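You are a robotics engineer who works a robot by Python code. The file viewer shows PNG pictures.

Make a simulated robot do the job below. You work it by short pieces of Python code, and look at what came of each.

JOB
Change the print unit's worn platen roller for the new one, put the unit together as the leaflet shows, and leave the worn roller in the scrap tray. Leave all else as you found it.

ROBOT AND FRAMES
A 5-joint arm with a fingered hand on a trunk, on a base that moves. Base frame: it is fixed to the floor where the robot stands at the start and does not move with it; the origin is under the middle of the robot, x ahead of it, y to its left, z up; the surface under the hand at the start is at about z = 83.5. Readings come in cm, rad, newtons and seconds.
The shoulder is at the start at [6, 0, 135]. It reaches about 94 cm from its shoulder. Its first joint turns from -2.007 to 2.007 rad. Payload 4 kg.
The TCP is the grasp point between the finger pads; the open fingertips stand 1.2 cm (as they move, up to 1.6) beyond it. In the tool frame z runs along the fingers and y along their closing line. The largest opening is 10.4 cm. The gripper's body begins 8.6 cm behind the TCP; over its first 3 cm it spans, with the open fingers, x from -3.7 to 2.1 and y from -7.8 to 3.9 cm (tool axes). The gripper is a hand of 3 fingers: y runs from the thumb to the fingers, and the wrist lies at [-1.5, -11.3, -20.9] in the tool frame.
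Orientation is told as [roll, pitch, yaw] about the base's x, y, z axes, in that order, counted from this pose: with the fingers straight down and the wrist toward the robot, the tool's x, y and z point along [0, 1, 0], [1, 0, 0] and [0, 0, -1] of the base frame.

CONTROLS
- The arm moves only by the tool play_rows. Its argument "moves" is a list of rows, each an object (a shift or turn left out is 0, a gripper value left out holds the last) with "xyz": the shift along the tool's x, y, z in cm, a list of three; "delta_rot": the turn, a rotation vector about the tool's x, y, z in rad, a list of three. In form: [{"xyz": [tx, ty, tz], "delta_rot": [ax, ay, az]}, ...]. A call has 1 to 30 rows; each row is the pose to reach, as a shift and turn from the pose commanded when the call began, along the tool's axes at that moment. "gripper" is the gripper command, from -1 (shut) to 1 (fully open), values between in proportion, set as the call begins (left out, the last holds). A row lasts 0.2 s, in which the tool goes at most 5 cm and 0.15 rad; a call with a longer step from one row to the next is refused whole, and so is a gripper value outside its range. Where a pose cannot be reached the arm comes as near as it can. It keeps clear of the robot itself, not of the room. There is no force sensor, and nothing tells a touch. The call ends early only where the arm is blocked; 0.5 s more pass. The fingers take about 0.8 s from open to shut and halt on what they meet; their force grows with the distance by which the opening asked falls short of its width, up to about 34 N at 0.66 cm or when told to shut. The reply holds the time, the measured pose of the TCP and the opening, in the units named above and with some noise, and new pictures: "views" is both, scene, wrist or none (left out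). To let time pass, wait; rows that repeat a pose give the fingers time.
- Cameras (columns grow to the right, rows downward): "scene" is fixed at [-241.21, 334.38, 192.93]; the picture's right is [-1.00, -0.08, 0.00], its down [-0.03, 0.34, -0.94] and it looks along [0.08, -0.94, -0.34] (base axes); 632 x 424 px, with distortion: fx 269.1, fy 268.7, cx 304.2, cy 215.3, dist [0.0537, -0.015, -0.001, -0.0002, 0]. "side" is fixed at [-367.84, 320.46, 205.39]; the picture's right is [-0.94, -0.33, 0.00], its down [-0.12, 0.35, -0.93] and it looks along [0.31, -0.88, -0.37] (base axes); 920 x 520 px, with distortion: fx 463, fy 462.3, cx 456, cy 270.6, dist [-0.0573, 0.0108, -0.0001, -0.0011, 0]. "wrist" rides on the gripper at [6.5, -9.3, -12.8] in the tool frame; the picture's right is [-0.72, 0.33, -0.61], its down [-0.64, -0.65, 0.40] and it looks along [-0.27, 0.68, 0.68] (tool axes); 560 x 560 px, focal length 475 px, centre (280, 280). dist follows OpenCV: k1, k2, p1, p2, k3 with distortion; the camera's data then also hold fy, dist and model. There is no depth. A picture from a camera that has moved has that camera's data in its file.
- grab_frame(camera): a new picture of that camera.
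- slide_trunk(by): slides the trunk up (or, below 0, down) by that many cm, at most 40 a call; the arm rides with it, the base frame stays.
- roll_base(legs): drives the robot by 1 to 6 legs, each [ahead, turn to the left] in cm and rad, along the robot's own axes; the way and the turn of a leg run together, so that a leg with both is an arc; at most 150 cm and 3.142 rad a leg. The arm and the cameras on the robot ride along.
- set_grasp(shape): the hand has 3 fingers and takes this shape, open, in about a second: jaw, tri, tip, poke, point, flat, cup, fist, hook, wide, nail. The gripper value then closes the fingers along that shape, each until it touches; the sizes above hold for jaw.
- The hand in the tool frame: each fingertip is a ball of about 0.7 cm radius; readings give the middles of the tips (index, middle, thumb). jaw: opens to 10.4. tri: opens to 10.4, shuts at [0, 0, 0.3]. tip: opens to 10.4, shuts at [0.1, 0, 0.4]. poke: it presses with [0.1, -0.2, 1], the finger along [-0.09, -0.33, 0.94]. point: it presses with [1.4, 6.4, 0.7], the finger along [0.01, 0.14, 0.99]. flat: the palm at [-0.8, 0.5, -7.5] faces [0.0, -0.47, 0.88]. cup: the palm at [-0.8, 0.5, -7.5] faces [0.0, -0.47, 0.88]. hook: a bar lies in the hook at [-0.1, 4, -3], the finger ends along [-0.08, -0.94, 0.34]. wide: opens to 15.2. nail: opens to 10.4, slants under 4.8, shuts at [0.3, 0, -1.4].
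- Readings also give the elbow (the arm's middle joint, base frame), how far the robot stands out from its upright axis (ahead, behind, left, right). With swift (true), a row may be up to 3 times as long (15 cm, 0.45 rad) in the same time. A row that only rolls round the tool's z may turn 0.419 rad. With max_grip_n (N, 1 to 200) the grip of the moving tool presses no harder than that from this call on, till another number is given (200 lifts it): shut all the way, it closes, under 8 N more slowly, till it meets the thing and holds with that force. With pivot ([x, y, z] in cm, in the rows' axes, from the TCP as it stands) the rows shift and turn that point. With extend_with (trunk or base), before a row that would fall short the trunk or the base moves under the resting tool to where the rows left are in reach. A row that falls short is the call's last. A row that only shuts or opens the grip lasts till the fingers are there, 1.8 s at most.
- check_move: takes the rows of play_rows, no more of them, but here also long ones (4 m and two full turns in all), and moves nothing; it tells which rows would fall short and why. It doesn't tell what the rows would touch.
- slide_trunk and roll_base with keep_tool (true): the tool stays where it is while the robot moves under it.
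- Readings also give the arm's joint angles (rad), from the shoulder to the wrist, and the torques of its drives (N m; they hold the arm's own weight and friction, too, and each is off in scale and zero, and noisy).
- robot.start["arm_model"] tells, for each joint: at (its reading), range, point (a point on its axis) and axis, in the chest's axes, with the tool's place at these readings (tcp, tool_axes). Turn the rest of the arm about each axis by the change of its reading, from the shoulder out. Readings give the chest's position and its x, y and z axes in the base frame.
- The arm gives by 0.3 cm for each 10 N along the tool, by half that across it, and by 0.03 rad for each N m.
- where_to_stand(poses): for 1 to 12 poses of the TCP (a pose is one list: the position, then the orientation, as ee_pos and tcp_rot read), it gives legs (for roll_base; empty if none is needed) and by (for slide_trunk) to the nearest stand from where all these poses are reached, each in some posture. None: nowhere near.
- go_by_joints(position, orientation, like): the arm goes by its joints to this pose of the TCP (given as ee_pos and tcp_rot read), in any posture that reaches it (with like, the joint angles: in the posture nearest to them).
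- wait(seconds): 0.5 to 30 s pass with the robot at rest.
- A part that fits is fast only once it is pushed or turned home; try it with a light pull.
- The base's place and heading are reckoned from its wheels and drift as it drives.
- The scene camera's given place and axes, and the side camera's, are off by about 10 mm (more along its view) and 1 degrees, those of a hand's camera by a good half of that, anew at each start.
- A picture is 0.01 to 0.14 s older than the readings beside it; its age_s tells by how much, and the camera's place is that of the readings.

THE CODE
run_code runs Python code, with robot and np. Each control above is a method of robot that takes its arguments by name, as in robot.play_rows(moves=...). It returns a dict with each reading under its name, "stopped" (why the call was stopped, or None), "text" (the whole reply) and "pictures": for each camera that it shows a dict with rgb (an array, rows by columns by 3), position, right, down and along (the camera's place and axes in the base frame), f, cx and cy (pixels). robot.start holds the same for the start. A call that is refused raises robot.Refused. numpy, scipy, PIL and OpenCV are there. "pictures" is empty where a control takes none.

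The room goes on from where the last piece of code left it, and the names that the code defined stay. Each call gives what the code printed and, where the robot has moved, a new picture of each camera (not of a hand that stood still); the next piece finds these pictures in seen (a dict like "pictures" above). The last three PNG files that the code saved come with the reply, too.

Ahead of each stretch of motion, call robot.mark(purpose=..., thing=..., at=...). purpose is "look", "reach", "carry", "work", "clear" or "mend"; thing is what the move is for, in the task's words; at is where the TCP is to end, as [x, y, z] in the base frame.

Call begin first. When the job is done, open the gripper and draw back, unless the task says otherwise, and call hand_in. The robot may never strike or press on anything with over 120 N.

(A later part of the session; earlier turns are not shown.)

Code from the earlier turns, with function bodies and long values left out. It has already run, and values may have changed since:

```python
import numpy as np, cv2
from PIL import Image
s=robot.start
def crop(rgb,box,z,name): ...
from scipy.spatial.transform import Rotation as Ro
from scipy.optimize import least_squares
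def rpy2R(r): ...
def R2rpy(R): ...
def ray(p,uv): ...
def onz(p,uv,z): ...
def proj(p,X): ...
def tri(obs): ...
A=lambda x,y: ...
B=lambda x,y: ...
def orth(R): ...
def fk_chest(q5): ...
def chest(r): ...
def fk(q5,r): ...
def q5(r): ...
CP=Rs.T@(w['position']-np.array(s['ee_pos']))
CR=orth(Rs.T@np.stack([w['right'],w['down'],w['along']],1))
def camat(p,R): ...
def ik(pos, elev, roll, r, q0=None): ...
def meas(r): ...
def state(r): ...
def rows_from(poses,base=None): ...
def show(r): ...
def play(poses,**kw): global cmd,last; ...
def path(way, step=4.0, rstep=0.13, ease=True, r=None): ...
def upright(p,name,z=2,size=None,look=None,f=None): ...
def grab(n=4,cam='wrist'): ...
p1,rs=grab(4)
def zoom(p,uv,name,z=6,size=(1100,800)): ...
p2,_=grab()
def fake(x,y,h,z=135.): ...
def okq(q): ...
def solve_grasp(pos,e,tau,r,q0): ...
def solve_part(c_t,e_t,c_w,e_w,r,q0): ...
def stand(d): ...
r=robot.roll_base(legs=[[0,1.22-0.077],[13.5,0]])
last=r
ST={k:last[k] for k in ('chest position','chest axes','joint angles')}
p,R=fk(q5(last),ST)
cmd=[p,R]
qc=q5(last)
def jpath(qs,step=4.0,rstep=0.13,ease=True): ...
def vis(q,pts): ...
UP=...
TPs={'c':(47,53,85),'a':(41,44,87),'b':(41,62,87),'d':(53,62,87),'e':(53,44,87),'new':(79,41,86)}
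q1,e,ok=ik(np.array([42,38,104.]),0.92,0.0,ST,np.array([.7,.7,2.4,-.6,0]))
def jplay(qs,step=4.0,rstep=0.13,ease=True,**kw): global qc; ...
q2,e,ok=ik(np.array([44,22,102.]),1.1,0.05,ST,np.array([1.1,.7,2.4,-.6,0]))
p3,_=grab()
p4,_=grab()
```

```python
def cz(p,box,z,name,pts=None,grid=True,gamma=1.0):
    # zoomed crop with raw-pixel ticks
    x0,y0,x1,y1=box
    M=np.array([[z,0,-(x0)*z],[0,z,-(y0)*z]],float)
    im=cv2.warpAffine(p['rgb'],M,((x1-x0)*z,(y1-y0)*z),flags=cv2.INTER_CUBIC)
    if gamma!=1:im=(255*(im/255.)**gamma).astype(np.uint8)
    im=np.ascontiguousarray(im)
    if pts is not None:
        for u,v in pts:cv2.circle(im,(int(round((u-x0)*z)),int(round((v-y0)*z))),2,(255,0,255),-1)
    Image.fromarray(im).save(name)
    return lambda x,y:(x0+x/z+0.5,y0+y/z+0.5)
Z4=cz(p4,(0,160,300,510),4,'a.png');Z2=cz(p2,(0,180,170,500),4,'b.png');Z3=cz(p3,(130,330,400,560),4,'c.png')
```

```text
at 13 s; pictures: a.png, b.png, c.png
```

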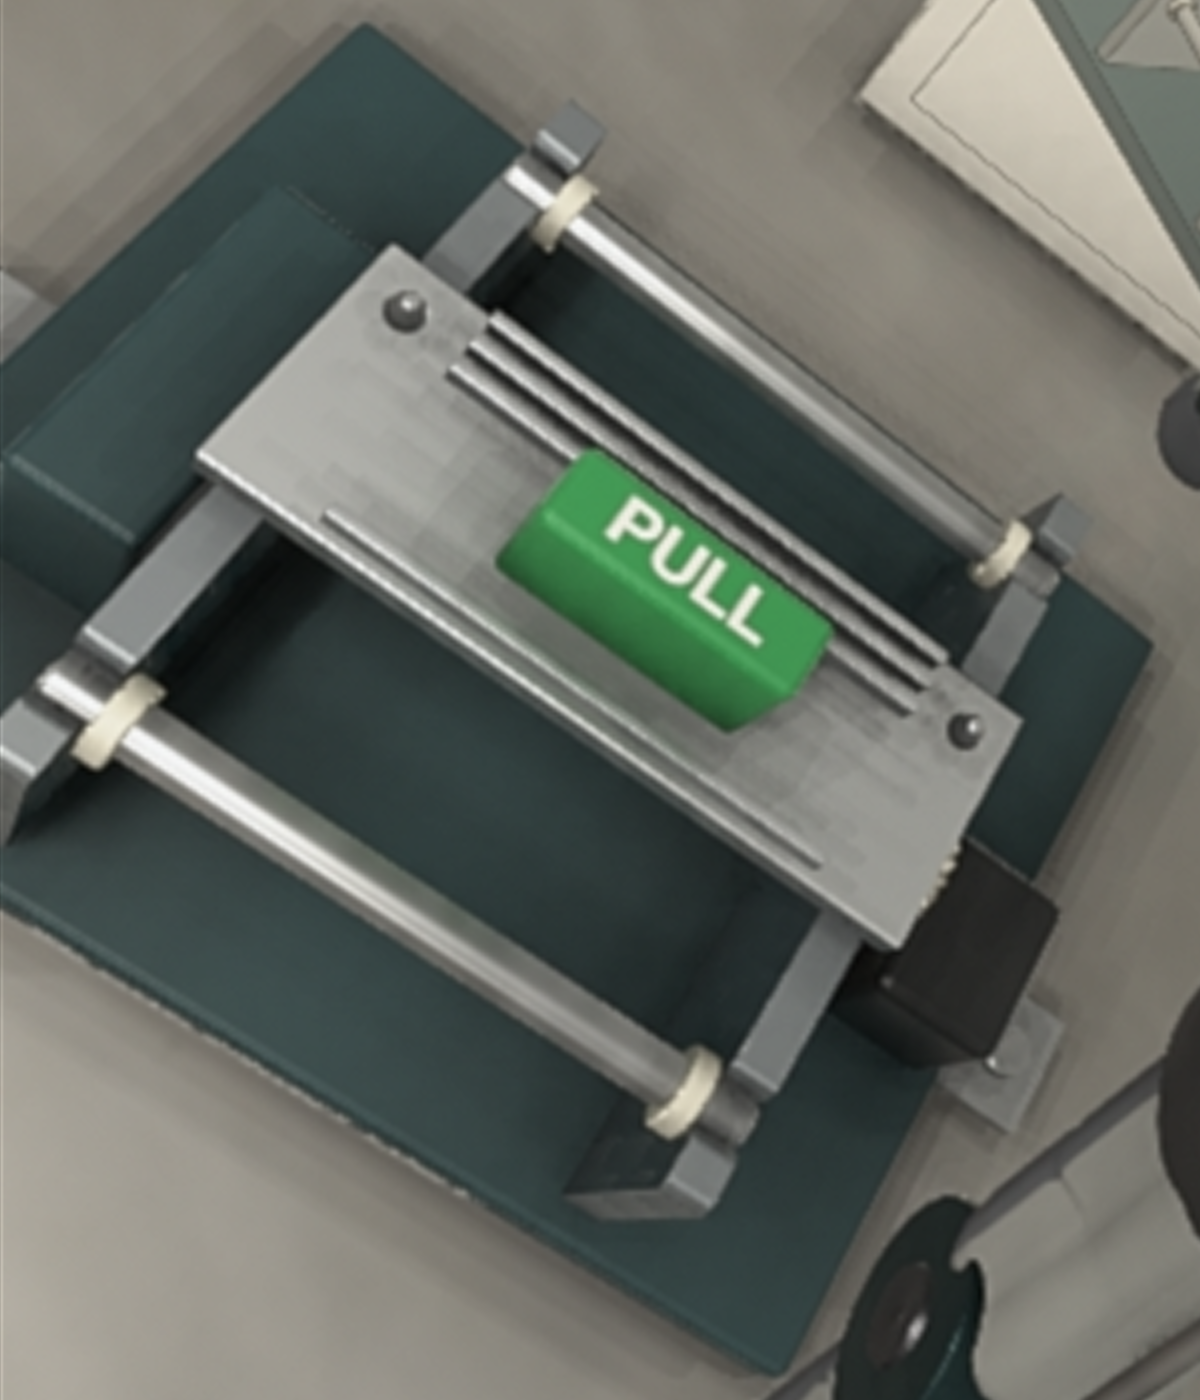

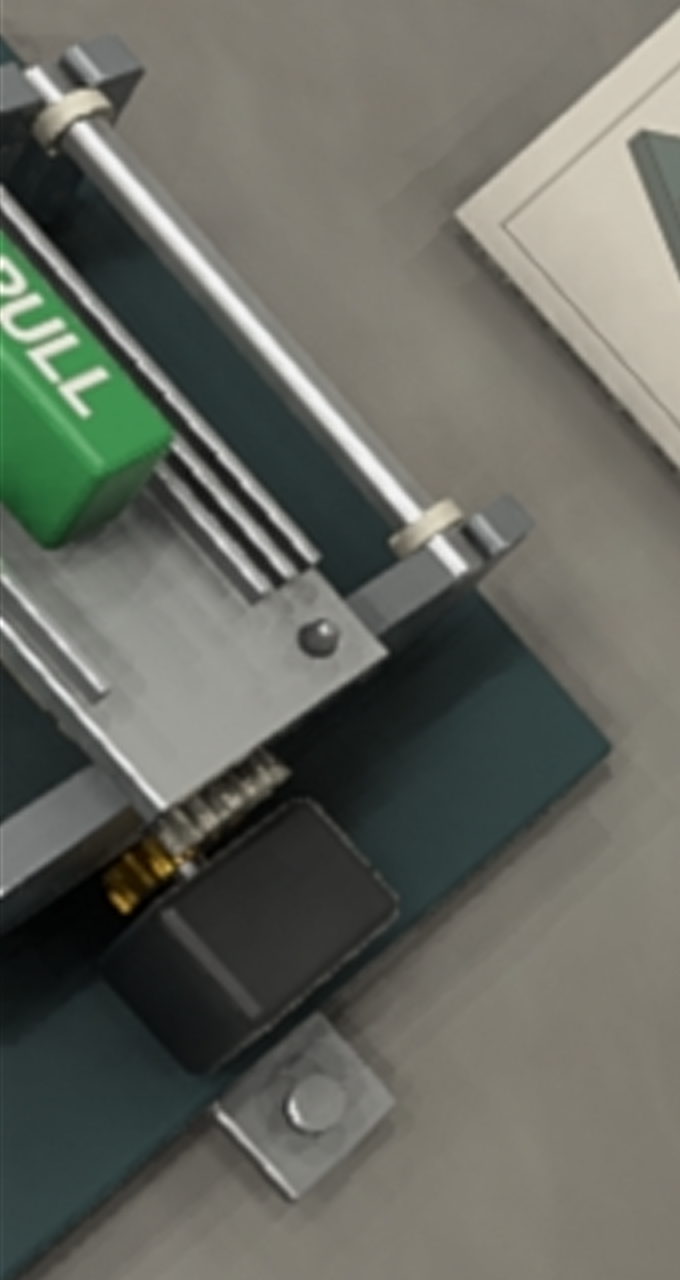

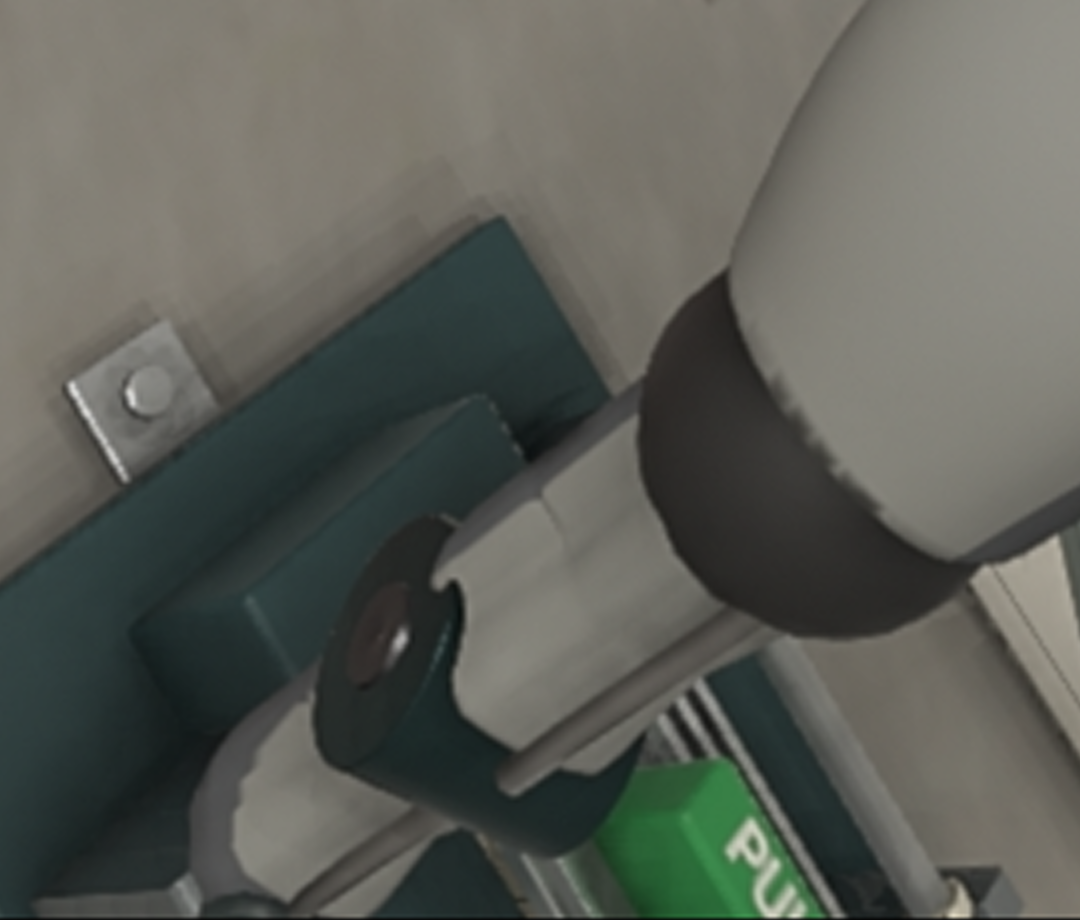

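```python
O4=dict(bBL=(366,22),bBR=(1153,645),bFR=(782,1375),hBL=(393,243),hBR=(1022,719),hFL=(197,455),hFR=(897,948),pinL=(408,303),pinR=(969,726),P0=(606,535),P1=(631,495),L1=(760,646),cBL=(565,213),cBR=(1002,553),cFL=(118,722),cFR=(683,1091),leaf=(861,94),box=(12,460))
O2=dict(bBR=(611,747),hBR=(388,653),hFR=(162,810),pinR=(324,631),L1=(91,417),cBL=(73,120),cBR=(426,527),leaf=(456,214))
O3=dict(bBL=(502,215),P0=(727,855),P1=(750,818),box=(248,598))
O4={k:Z4(*v) for k,v in O4.items()};O2={k:Z2(*v) for k,v in O2.items()};O3={k:Z3(*v) for k,v in O3.items()}
for k in O4:
    ob=[(p,O[k]) for p,O in ((p4,O4),(p2,O2),(p3,O3)) if k in O]
    if len(ob)>1:print(k,*tri(ob))
for z in (89.5,90,90.5):print(z,[onz(p4,O4[k],z)[:2] for k in ('hBL','hBR','hFL','hFR')])
print([onz(p4,O4[k],84.5)[:2] for k in ('bBL','bBR','bFR')])
for x in (s['pictures']['wrist'],p4):
    pass
Rm=meas(last)[1];print(Rm.T@(p4['position']-meas(last)[0]),CP)
cm=camat(np.zeros(3),np.eye(3));ft=np.array(last['fingertips']);print(proj(cm,ft))
cz(p4,(270,220,370,320),10,'a.png',pts=proj(cm,ft)-.5);
```

```text
bBL [57.399 34.974 83.416] [array([ 1.1, -4.9]), array([-2.4,  3.6])]
bBR [59.426 13.85  81.44 ] [array([ 4.1, -2.9]), array([-5. ,  2.4])]
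hBR [52.537 17.875 87.795] [array([ 5.6, -4. ]), array([-7.1,  3.1])]
hFR [47.688 17.906 88.221] [array([ 6.4, -4.8]), array([-9. ,  3.7])]
pinR [51.625 18.763 88.169] [array([ 6.2, -4.3]), array([-7.9,  3.3])]
P0 [48.22  26.214 92.138] [array([ 1. , -5.2]), array([-2.1,  4.9])]
P1 [48.937 26.284 92.114] [array([ 1.1, -5.2]), array([-2.1,  4.8])]
L1 [49.307 22.992 90.741] [array([ 8.4, -5.6]), array([-11. ,   3.4])]
cBL [55.736 29.491 86.076] [array([ 7.9, -4.8]), array([-9.6,  2.5])]
cBR [55.666 19.472 86.561] [array([ 5.3, -3.7]), array([-6.5,  2.7])]
leaf [67.538 26.703 79.532] [array([ 5.3, -3.5]), array([-5.9,  2.3])]
box [45.636 32.884 87.819] [array([ 1.3, -6.2]), array([-2.9,  5.3])]
89.5 [array([50.697, 30.979]), array([51.119, 18.676]), array([46.349, 30.844]), array([46.718, 18.567])]
90 [array([50.444, 30.922]), array([50.858, 18.848]), array([46.177, 30.791]), array([46.539, 18.741])]
90.5 [array([50.191, 30.866]), array([50.598, 19.019]), array([46.004, 30.737]), array([46.36 , 18.914])]
[array([56.355, 34.548]), array([56.993, 15.28 ]), array([41.604, 14.857])]
[  6.236  -9.314 -12.77 ] [  6.41   -8.974 -12.685]
[[305.024 264.869]
 [329.721 288.961]
 [193.082 557.739]]
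at 13 s; pictures: a.png
```

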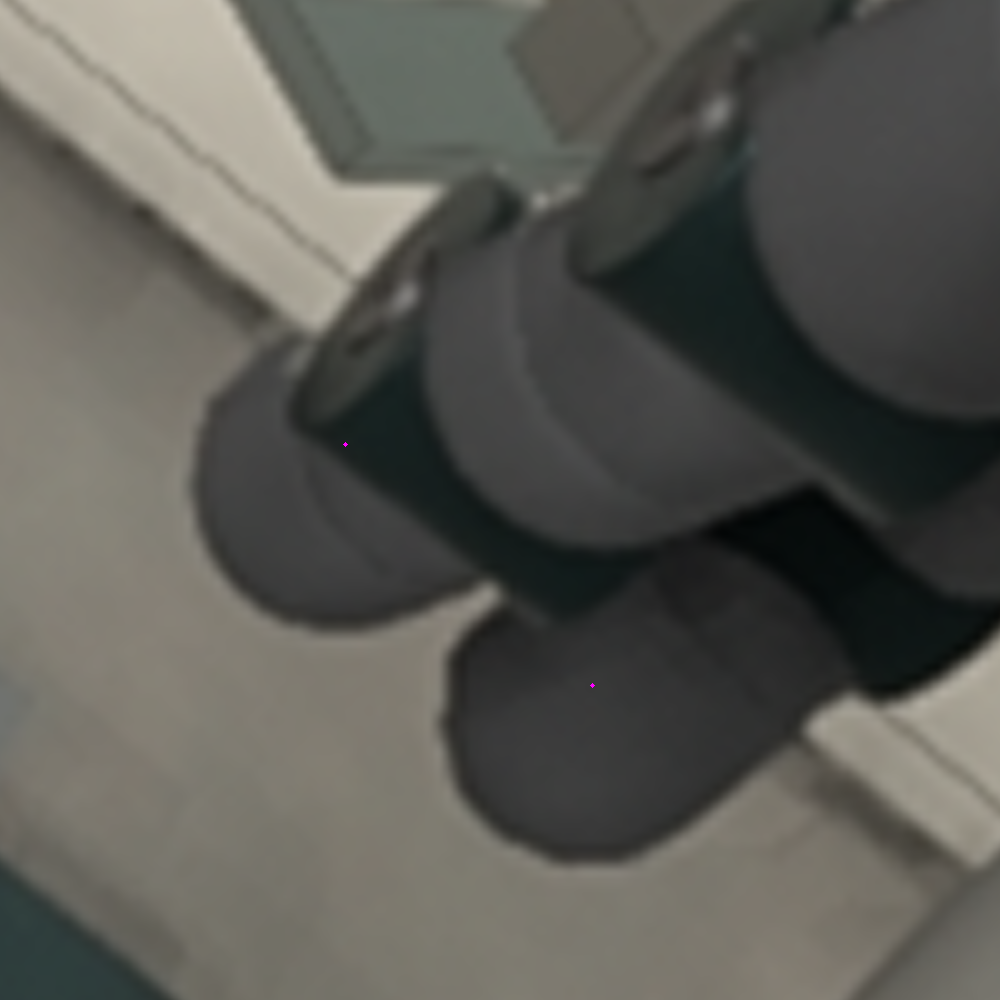

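```python
S0={'chest position':[0,0,135.],'chest axes':np.eye(3).tolist()}
data=[(s['pictures']['wrist'],q5(s),S0,s['ee_pos'],s['tcp_rot']),(p1,[0.063,0.717,2.508,-1.103,0],S0,[50.09,-1.43,107.22],[0.002,-0.375,-0.065]),(p2,[-0.255,0.627,2.491,-0.752,-0.007],S0,[45.85,11.88,105.68],[-0.006,-0.13,0.259]),(p3,[0.782,0.63,2.443,-0.581,-0.003],{'chest position':[4.44,12.86,135.02],'chest axes':last['chest axes']},[41.95,37.69,104.15],[-0.005,-0.003,0.46]),(p4,q5(last),last,last['ee_pos'],last['tcp_rot'])]
for p,q,st,ee,rot in data:
    pf,Rf=fk(np.array(q),st);M=np.stack([p['right'],p['down'],p['along']],1);Rm=rpy2R(rot)
    print('fk',Rf.T@(p['position']-pf),Ro.from_matrix(CR.T@Rf.T@M).as_rotvec(),' read',Rm.T@(p['position']-np.array(ee)),Ro.from_matrix(CR.T@Rm.T@M).as_rotvec())
print(last['chest axes'],ST['chest axes'])
g=robot.grab_frame(camera='wrist');print({k:v for k,v in g.items() if k!='pictures'},g['pictures']['wrist']['position'],p4['position'],seen['wrist']['position'])
```

```text
fk [  6.44   -8.997 -12.724] [0.    0.002 0.001]  read [  6.41   -8.974 -12.685] [ 0.  0. -0.]
fk [  6.459  -9.215 -12.802] [ 0.     0.003 -0.001]  read [  6.618  -9.238 -12.737] [-0.     0.002 -0.003]
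fk [  6.418  -9.125 -12.792] [-0.001  0.     0.001]  read [  6.428  -9.23  -12.783] [ 0.    -0.001  0.001]
fk [  6.355  -9.387 -12.826] [ 0.    -0.    -0.001]  read [  6.351  -9.171 -12.929] [ 0.002 -0.002  0.001]
fk [  6.324  -9.234 -12.859] [-0.     0.001 -0.001]  read [  6.236  -9.314 -12.77 ] [ 0.     0.001 -0.001]
[[0.3247, 0.9458, -0.0001], [-0.9458, 0.3247, -0.0001], [0.0, 0.0002, 1.0]] [[0.3248, 0.9458, -0.0011], [-0.9458, 0.3248, -0.0001], [0.0003, 0.0011, 1.0]]
{'stopped': None, 'text': 'taken', 'taken': ''} [ 37.03  27.94 116.51] [ 37.03  27.94 116.51] [ 37.03  27.94 116.51]
at 13 s; pictures: none, as the robot has not moved
```

```python
ST={'chest position':[4.44,12.88,135.0],'chest axes':Ro.from_euler('z',np.arctan2(0.9458,0.3247)).as_matrix().T.tolist(),'joint angles':last['joint angles']}
CPn=np.array([6.45,-9.25,-12.8])
def tool_est(q,st,ee=None,rot=None,pic=None):
    p,R=fk(np.array(q),st)
    return p,R
V={}
def addview(name,pic,q,st,grp,obs): V[name]=dict(pic=pic,q=np.array(q,float),st=st,grp=grp,obs=obs)
addview('p2',p2,[-0.255,0.627,2.491,-0.752,-0.007],S0,'S0',O2)
addview('p3',p3,[0.782,0.63,2.443,-0.581,-0.003],ST,'C',O3)
addview('p4',p4,q5(last),ST,'C',O4)
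TIPS=[(np.array([0.56,5.82,0.29]),(270+33.5+.5,220+48.8+.5)),(np.array([-1.08,5.9,0.42]),(270+58.5+.5,220+72+.5))]
def pin(Xc,f=474.8): return 280+f*Xc[...,:2]/Xc[...,2:]
def BA(model,x0,prior=None,ref='C',verbose=True):
    # model(x)->dict of world points
    names=list(V);grps=sorted({v['grp'] for v in V.values()}-{ref});n=len(x0)
    base={k:fk(v['q'],v['st']) for k,v in V.items()}
    def unpack(z):
        m=z[n:n+6];G={g:z[n+6+3*i:n+9+3*i] for i,g in enumerate(grps)};o=n+6+3*len(grps)
        return z[:n],m,G,{k:z[o+6*i:o+6*i+6] for i,k in enumerate(names)}
    def poses(z):
        x,m,G,D=unpack(z);out={}
        for k in names:
            p,R=base[k];p=p+D[k][:3];R=Ro.from_rotvec(D[k][3:]).as_matrix()@R
            if V[k]['grp'] in G:
                g=G[V[k]['grp']];Q=Ro.from_euler('z',g[2]).as_matrix();c=np.array(V[k]['st']['chest position'])*[1,1,0]
                p=c+Q@(p-c)+[g[0],g[1],0];R=Q@R
            out[k]=(p,R)
        return out,CPn+m[:3],CR@Ro.from_rotvec(m[3:]).as_matrix()
    def res(z,det=False):
        x,m,G,D=unpack(z);Pz,cp,cr=poses(z);X=model(x);r=[];dd={}
        for k in names:
            p,R=Pz[k];ks=[a for a in V[k]['obs'] if a in X]
            if not ks:continue
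            e=pin((np.array([X[a] for a in ks])-p-R@cp)@(R@cr))-np.array([V[k]['obs'][a] for a in ks])
            r.append(e.ravel()/0.6);dd[k]=dict(zip(ks,e.round(1).tolist()))
        if det:return dd
        for t,uv in TIPS:r.append((pin((t-cp)@cr)-uv)/1.5)
        r+= [m[:3]/0.4,m[3:]/0.008]+[g/[.7,.7,.03] for g in G.values()]+[d/[.07,.07,.07,.002,.002,.002] for d in D.values()]
        if prior:r.append(prior(x))
        return np.concatenate(r)
    z0=np.r_[x0,np.zeros(6+3*len(grps)+6*len(names))]
    o=least_squares(res,z0,loss='soft_l1',f_scale=2);x,m,G,D=unpack(o.x)
    sd_=np.sqrt(np.diag(np.linalg.pinv(o.jac.T@o.jac)))
    if verbose:
        print('cost',o.cost,'mount',m,'+-',sd_[n:n+6],'drift',G)
        for k,v in res(o.x,True).items():print(k,D[k],{a:b for a,b in v.items() if np.hypot(*b)>1.0})
    return x,sd_[:n],poses(o.x)
# unit frame: origin head-plate centre, u ahead, v left
PAR=dict(x=48.5,y=24.8,yaw=0.033,zh=90,hw=2.15,hl=6.1,zb=84.5,bw=7.5,bl=9.7,bu=0.4,pu=1.45,pv=5.3,pz=90.6,zt=92.3,P0u=-.3,P0v=1.3,P1u=.4,P1v=1.3,L1u=-.3,L1v=-1.3,cBu=5,cBz=89.5,cv=4.6,cFu=-5.5,cFz=89,lx=64,ly=27,lz=84,boxu=-3,boxv=8,boxz=88)
def umodel(x):
    P=dict(zip(PAR,x));c,s_=np.cos(P['yaw']),np.sin(P['yaw'])
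    W=lambda u,v,z:np.array([P['x']+c*u-s_*v,P['y']+s_*u+c*v,z])
    X=dict(hBL=W(P['hw'],P['hl'],P['zh']),hBR=W(P['hw'],-P['hl'],P['zh']),hFL=W(-P['hw'],P['hl'],P['zh']),hFR=W(-P['hw'],-P['hl'],P['zh']),
      bBL=W(P['bu']+P['bw'],P['bl'],P['zb']),bBR=W(P['bu']+P['bw'],-P['bl'],P['zb']),bFR=W(P['bu']-P['bw'],-P['bl'],P['zb']),
      pinL=W(P['pu'],P['pv'],P['pz']),pinR=W(P['pu'],-P['pv'],P['pz']),P0=W(P['P0u'],P['P0v'],P['zt']),P1=W(P['P1u'],P['P1v'],P['zt']),L1=W(P['L1u'],P['L1v'],P['zt']),
      cBL=W(P['cBu'],P['cv'],P['cBz']),cBR=W(P['cBu'],-P['cv'],P['cBz']),cFL=W(P['cFu'],P['cv'],P['cFz']),cFR=W(P['cFu'],-P['cv'],P['cFz']),leaf=np.array([P['lx'],P['ly'],P['lz']]),box=W(P['boxu'],P['boxv'],P['boxz']))
    return X
def uprior(x):
    P=dict(zip(PAR,x));return np.array([(P['zb']-84.5)/0.4,(P['lz']-83.8)/0.4,(P['cFz']-P['cBz'])/1.0])
x,sx,(PZ,cp,cr)=BA(umodel,np.array(list(PAR.values()),float),uprior)
print({k:(round(a,3),round(b,3)) for k,a,b in zip(PAR,x.tolist(),sx.tolist())})
```

```text
cost 10.164065118437293 mount [ 0.291 -0.409 -0.818  0.003 -0.008  0.015] +- [0.111 0.217 0.182 0.005 0.005 0.005] drift {'S0': array([-0.114,  0.057,  0.022])}
p2 [-0.001  0.001  0.017  0.    -0.001  0.   ] {}
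p3 [-0.027 -0.045 -0.011 -0.001  0.001 -0.   ] {}
p4 [ 0.028  0.044  0.004  0.001 -0.    -0.   ] {}
{'x': (48.575, 0.221), 'y': (25.586, 0.106), 'yaw': (0.016, 0.006), 'zh': (89.961, 0.292), 'hw': (2.214, 0.028), 'hl': (6.207, 0.057), 'zb': (84.281, 0.301), 'bw': (7.911, 0.075), 'bl': (9.944, 0.081), 'bu': (0.533, 0.087), 'pu': (1.409, 0.082), 'pv': (5.408, 0.053), 'pz': (90.251, 0.298), 'zt': (92.725, 0.259), 'P0u': (-0.798, 0.072), 'P0v': (1.265, 0.035), 'P1u': (-0.091, 0.072), 'P1v': (1.325, 0.035), 'L1u': (-0.732, 0.073), 'L1v': (-1.367, 0.034), 'cBu': (5.061, 0.099), 'cBz': (88.997, 0.269), 'cv': (4.696, 0.045), 'cFu': (-5.495, 0.079), 'cFz': (88.989, 0.328), 'lx': (63.824, 0.322), 'ly': (27.768, 0.171), 'lz': (83.708, 0.299), 'boxu': (-3.279, 0.089), 'boxv': (8.073, 0.068), 'boxz': (88.604, 0.311)}
at 13 s; pictures: none, as the robot has not moved
```

```python
def edir(yaw): return np.array([-np.sin(yaw),np.cos(yaw),0.])
cmd=list(fk(qc,ST))
qg,e=solve_grasp(np.array([48.1,25.4,96.3]),edir(0.016),0,ST,qc);print(qg,e,R2rpy(fk(qg,ST)[1]))
robot.mark(purpose='reach',thing='print head (green PULL grip)',at=[48.1,25.6,92.0])
r=jplay([qg],step=2.5,gripper=-0.3);print(r['fingertips'])
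p5,_=grab();r5=r
Z5=cz(p5,(0,130,420,560),3,'a.png')
```

```text
[ 1.123  0.917  2.29  -0.715  0.126] 5.933091646809556e-13 [0.076 0.    0.016]
rows 4
t 14.4 stopped None pos [47.96, 25.35, 96.28] rot [0.076, -0.003, 0.016] w 3.93 q [ 1.122  0.92   2.293 -0.724  0.127] tq [ -0.61 -22.14  -0.98  -0.74  -0.06] chest [4.45, 12.83, 135.02] base [4.73, 12.82, 1.238]
   err [-0.14 -0.05 -0.02] [-0.    -0.003 -0.   ]
   dq [-0.001  0.003  0.003 -0.009  0.001]  fk-meas [ 0.034  0.098 -0.034]
[[0.56, 2.65, 0.44], [-1.11, 2.63, 0.37], [-0.01, -2.74, 0.36]]
at 14 s; pictures: scene, wrist, side, a.png
```

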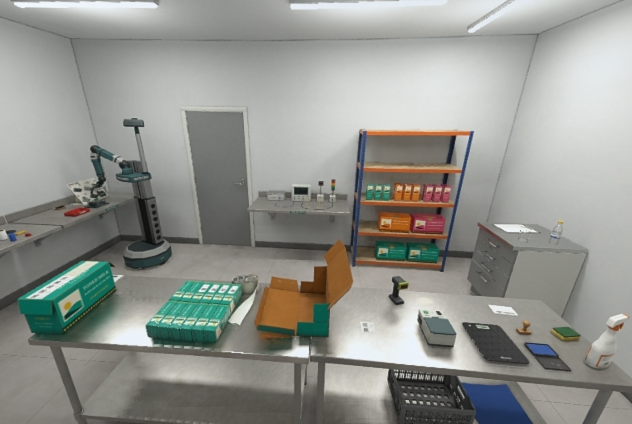

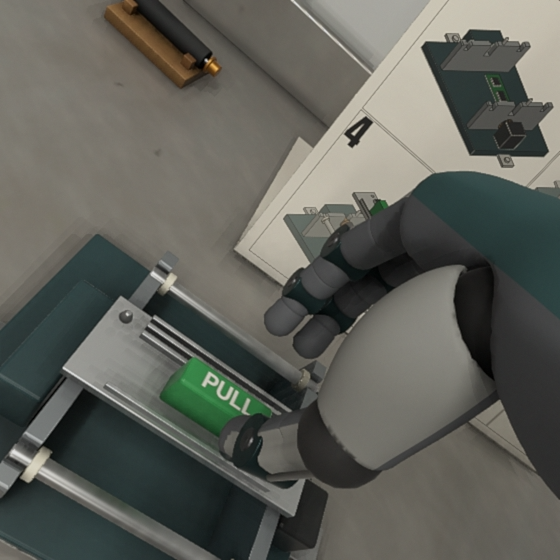

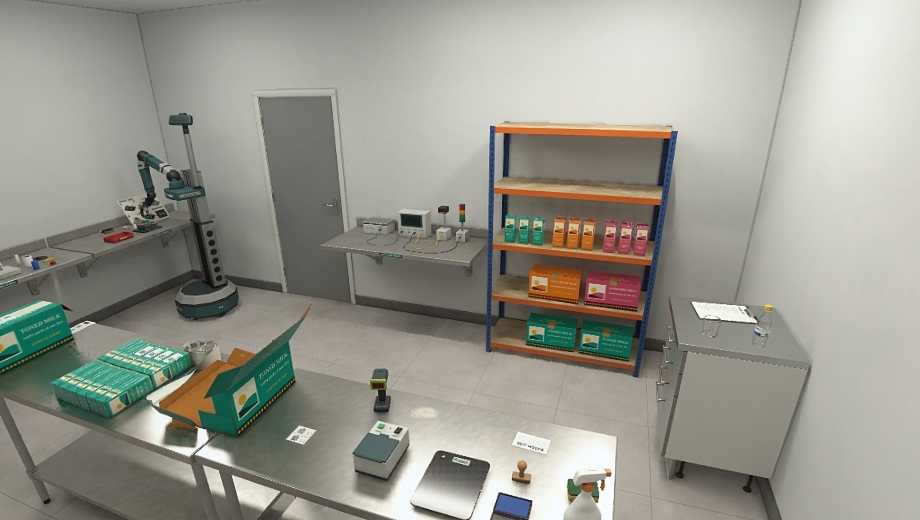

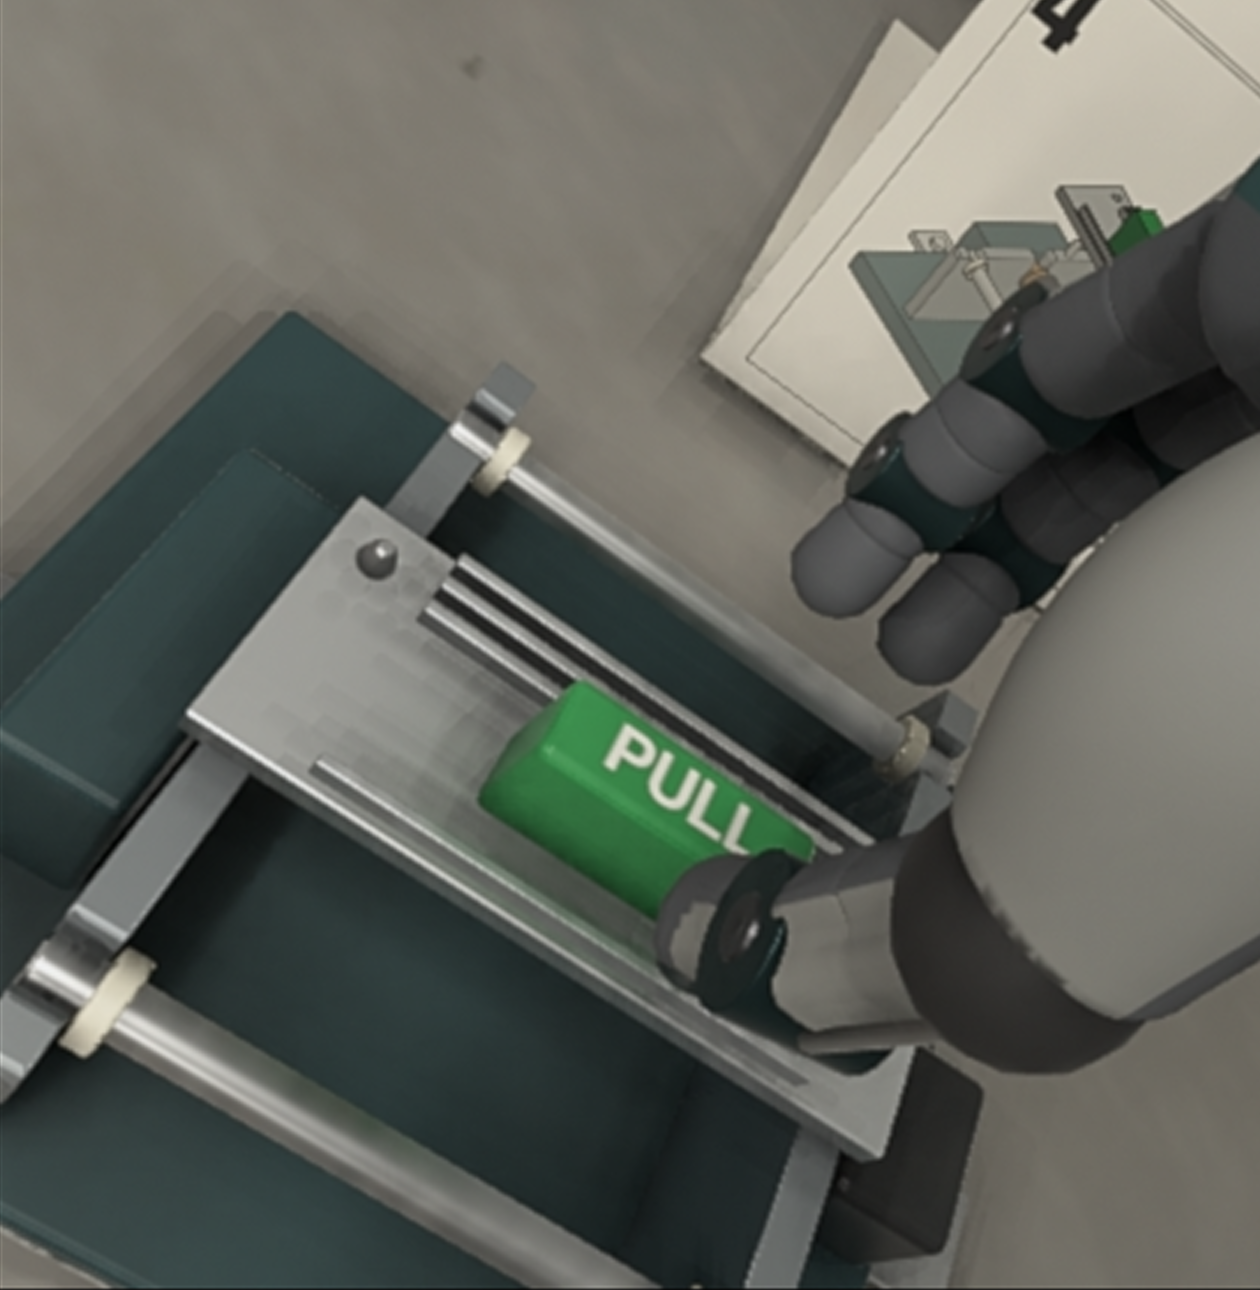

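```python
O5=dict(bBL=(291,309),hBL=(361,495),hFL=(187,712),hFR=(884,1155),pinL=(381,552),P0=(606,765),P1=(628,724),cBL=(501,461),cBR=(902,746),cFL=(108,1003),leaf=(701,357),box=(2,732))
O5={k:Z5(*v) for k,v in O5.items()}
addview('p5',p5,q5(r5),ST,'C',O5)
TIPS+= [(np.array([0.56,2.65,0.44]),Z5(840,568)),(np.array([-1.11,2.63,0.37]),Z5(926,637))]
x,sx,(PZ,cp,cr)=BA(umodel,x,uprior)
print({k:(round(a,3),round(b,3)) for k,a,b in zip(PAR,x.tolist(),sx.tolist())})
def cal(pic,p,R):
    M=R@cr;d=dict(pic);d.update(position=p+R@cp,right=M[:,0],down=M[:,1],along=M[:,2],f=474.8,cx=280.,cy=280.);return d
c5=cal(p5,*PZ['p5']);c4=cal(p4,*PZ['p4']);c2=cal(p2,*PZ['p2']);c3=cal(p3,*PZ['p3'])
P_=dict(zip(PAR,x))
def toU(X):
    c,s_=np.cos(P_['yaw']),np.sin(P_['yaw']);d=X-[P_['x'],P_['y'],0];return np.array([c*d[0]+s_*d[1],-s_*d[0]+c*d[1],d[2]])
def fromU(u):
    c,s_=np.cos(P_['yaw']),np.sin(P_['yaw']);return np.array([P_['x']+c*u[0]-s_*u[1],P_['y']+s_*u[0]+c*u[1],u[2]])
for n,c,uv,z in [('gBL',c5,Z5(577,676),P_['zt']-.05),('gFL',c5,Z5(535,750),P_['zt']-.05),('gFLb',c5,Z5(474,800),P_['zh']),('gBR',c4,Z4(838,630),P_['zt']-.05),('gFR',c4,Z4(792,700),P_['zt']-.05),('gFRb',c4,Z4(732,737),P_['zh']),('gBL4',c4,Z4(590,445),P_['zt']-.05),('gFL4',c4,Z4(536,512),P_['zt']-.05)]:print(n,toU(onz(c,uv,z)))
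print('fin',toU(tri([(c5,Z5(427,608)),(c4,Z4(452,368)),])[0]),toU(tri([(c2,Z2(268,592)),(c4,Z4(912,712)),])[0]))
for t,uv in TIPS:print(pin((t-cp)@cr)-uv)
```

```text
cost 18.43875929486005 mount [ 0.277 -0.603 -0.867  0.007 -0.006  0.013] +- [0.092 0.175 0.168 0.005 0.005 0.004] drift {'S0': array([0.055, 0.036, 0.023])}
p2 [ 0.001  0.     0.007 -0.    -0.001  0.   ] {}
p3 [-0.015 -0.025 -0.012 -0.001  0.     0.   ] {}
p4 [ 0.076  0.05   0.032  0.001 -0.001  0.001] {'box': [1.0, -0.3]}
p5 [-0.056 -0.023 -0.021  0.     0.    -0.002] {}
{'x': (48.562, 0.185), 'y': (25.621, 0.085), 'yaw': (0.021, 0.005), 'zh': (90.108, 0.232), 'hw': (2.21, 0.024), 'hl': (6.223, 0.049), 'zb': (84.419, 0.256), 'bw': (7.933, 0.069), 'bl': (9.951, 0.073), 'bu': (0.565, 0.077), 'pu': (1.449, 0.076), 'pv': (5.436, 0.045), 'pz': (90.307, 0.255), 'zt': (92.82, 0.225), 'P0u': (-0.802, 0.06), 'P0v': (1.272, 0.029), 'P1u': (-0.085, 0.061), 'P1v': (1.301, 0.029), 'L1u': (-0.721, 0.061), 'L1v': (-1.382, 0.033), 'cBu': (5.18, 0.07), 'cBz': (88.98, 0.227), 'cv': (4.723, 0.038), 'cFu': (-5.474, 0.062), 'cFz': (88.968, 0.285), 'lx': (63.97, 0.285), 'ly': (27.888, 0.135), 'lz': (83.718, 0.268), 'boxu': (-3.228, 0.078), 'boxv': (8.052, 0.059), 'boxz': (88.667, 0.27)}
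gBL [ 0.115  2.254 92.77 ]
gFL [-1.19   2.245 92.77 ]
gFLb [-1.007  2.169 90.108]
gBR [ 0.196 -2.197 92.77 ]
gFR [-1.105 -2.175 92.77 ]
gFRb [-1.01  -2.251 90.108]
gBL4 [ 0.186  2.182 92.77 ]
gFL4 [-1.097  2.2   92.77 ]
fin [ 0.987  4.377 90.459] [ 0.983 -4.423 90.517]
[0.404 0.255]
[-0.969 -0.646]
[-0.199 -0.23 ]
[0.712 0.574]
at 14 s; pictures: none, as the robot has not moved
```

```python
eU=edir(P_['yaw'])
G=fromU([-0.41,0.1,92.05]);print(G)
qG,e=solve_grasp(G,eU,0,ST,qc)
r=jplay([qG],step=1.5);p6,_=grab();r6=r
def hold(n=1,**kw): return play([tuple(cmd)]*n,**kw)
r=hold(1,gripper=-1);print(r['fingertips']);p7,_=grab();r7=r
Z6=cz(p6,(0,130,420,560),3,'a.png');Z7=cz(p7,(0,130,420,560),3,'b.png')
```

```text
[48.15  25.712 92.05 ]
rows 3
t 15.5 stopped None pos [48.06, 25.51, 92.08] rot [0.079, 0.0, 0.019] w 3.59 q [ 1.119  1.056  2.211 -0.775  0.131] tq [  0.   -23.44  -0.37  -0.85  -0.04] chest [4.47, 12.85, 135.03] base [4.73, 12.82, 1.238]
   err [-0.09  -0.202  0.03 ] [ 0.001  0.    -0.002]
   dq [ 0.003 -0.001  0.002 -0.002  0.002]  fk-meas [ 0.043  0.092 -0.007]
t 17.0 stopped None pos [48.0, 25.36, 91.94] rot [0.079, 0.0, 0.017] w 1.37 q [ 1.119  1.058  2.213 -0.778  0.131] tq [  0.79 -24.3   -0.98  -1.06  -0.16] chest [4.47, 12.82, 135.02] base [4.73, 12.82, 1.238]
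   err [-0.15  -0.352 -0.11 ] [ 0.001  0.    -0.004]
[[0.71, 1.06, 0.53], [-1.14, 1.3, 0.01], [0.07, -1.19, 0.2]]
at 17 s; pictures: scene, wrist, side, a.png, b.png
```

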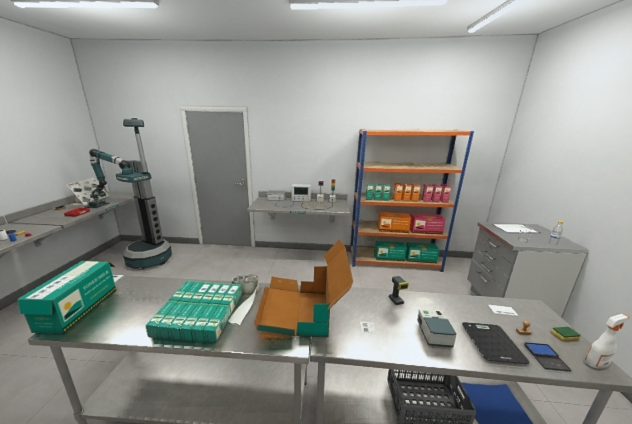

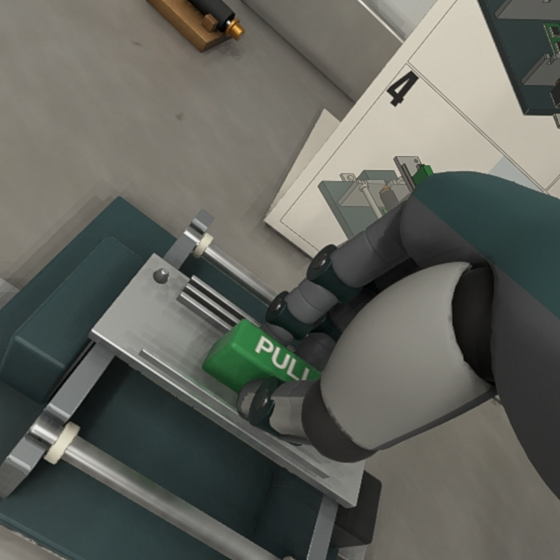

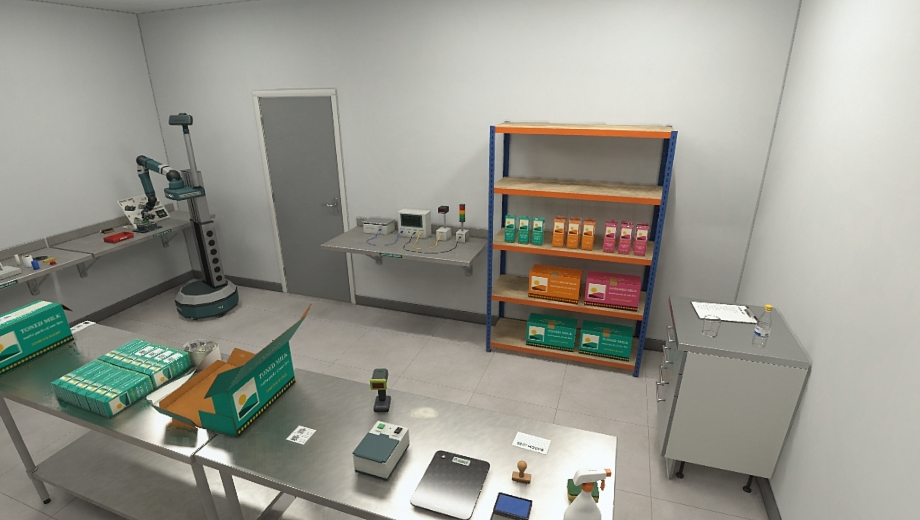

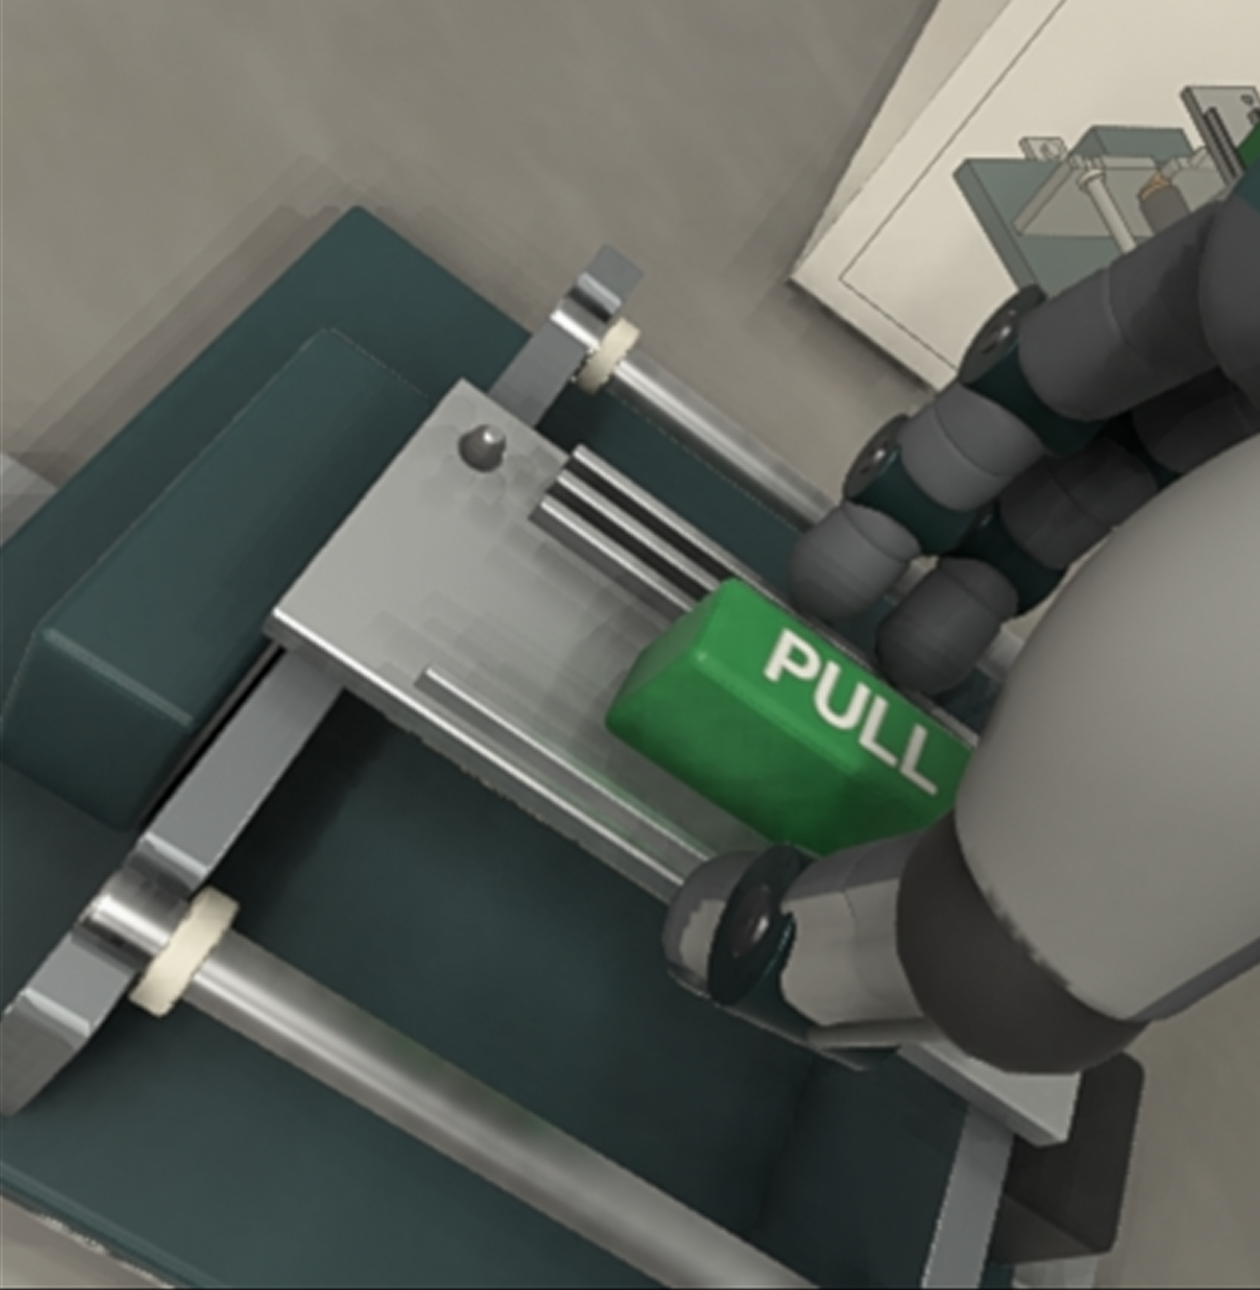

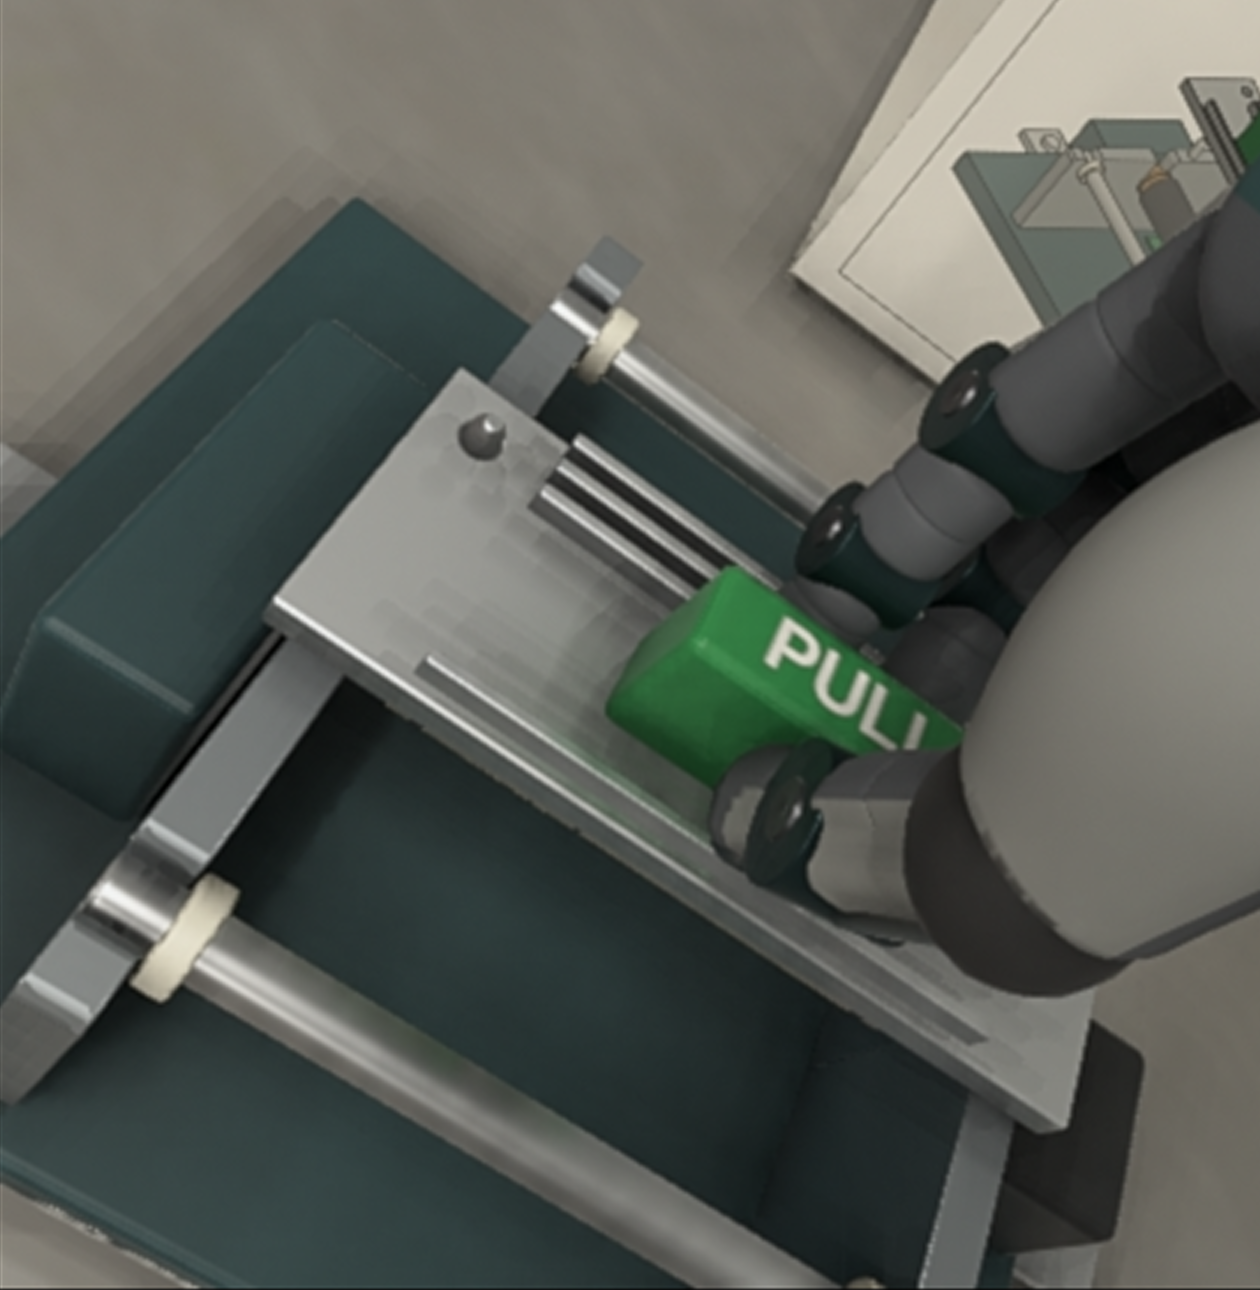

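```python
def rplay(Q,**kw):
    # one row per joint vector
    global qc
    for q in Q:
        if not okq(q):print('LIMIT',q)
    r=play([fk(q,ST) for q in Q],**kw);qc=np.array(Q[-1]);print('   dq',q5(r)-qc,'fk-cmd',fk(q5(r),ST)[0]-cmd[0],'tips',r['fingertips']);return r
def gline(G,dzs,e,tau=0):
    Q=[];q=qc
    for dz in dzs:
        q,_=solve_grasp(G+[0,0,dz],e,tau,ST,q);Q.append(q)
    return Q
robot.mark(purpose='work',thing='print head: pull it off its pins',at=(G+[0,0,3.5]).tolist())
r=rplay(gline(G,[0.25,0.55,0.9,1.3,1.9,2.7,3.5],eU));p8,_=grab();r8=r
Z8=cz(p8,(0,130,420,560),3,'a.png')
```

```text
t 18.9 stopped None pos [48.16, 25.54, 95.55] rot [0.079, 0.0, 0.019] w 0.88 q [ 1.119  0.942  2.278 -0.728  0.131] tq [ -0.2  -23.52  -1.72  -0.87  -0.04] chest [4.47, 12.84, 135.02] base [4.73, 12.82, 1.238]
   err [ 0.01  -0.172  0.   ] [ 0.001  0.    -0.002]
   dq [ 0.003 -0.     0.004 -0.003  0.002] fk-cmd [-0.105 -0.117  0.01 ] tips [[0.62, 1.03, 0.46], [-1.14, 1.46, 0.21], [-0.2, -1.12, 0.23]]
at 19 s; pictures: scene, wrist, side, a.png
```

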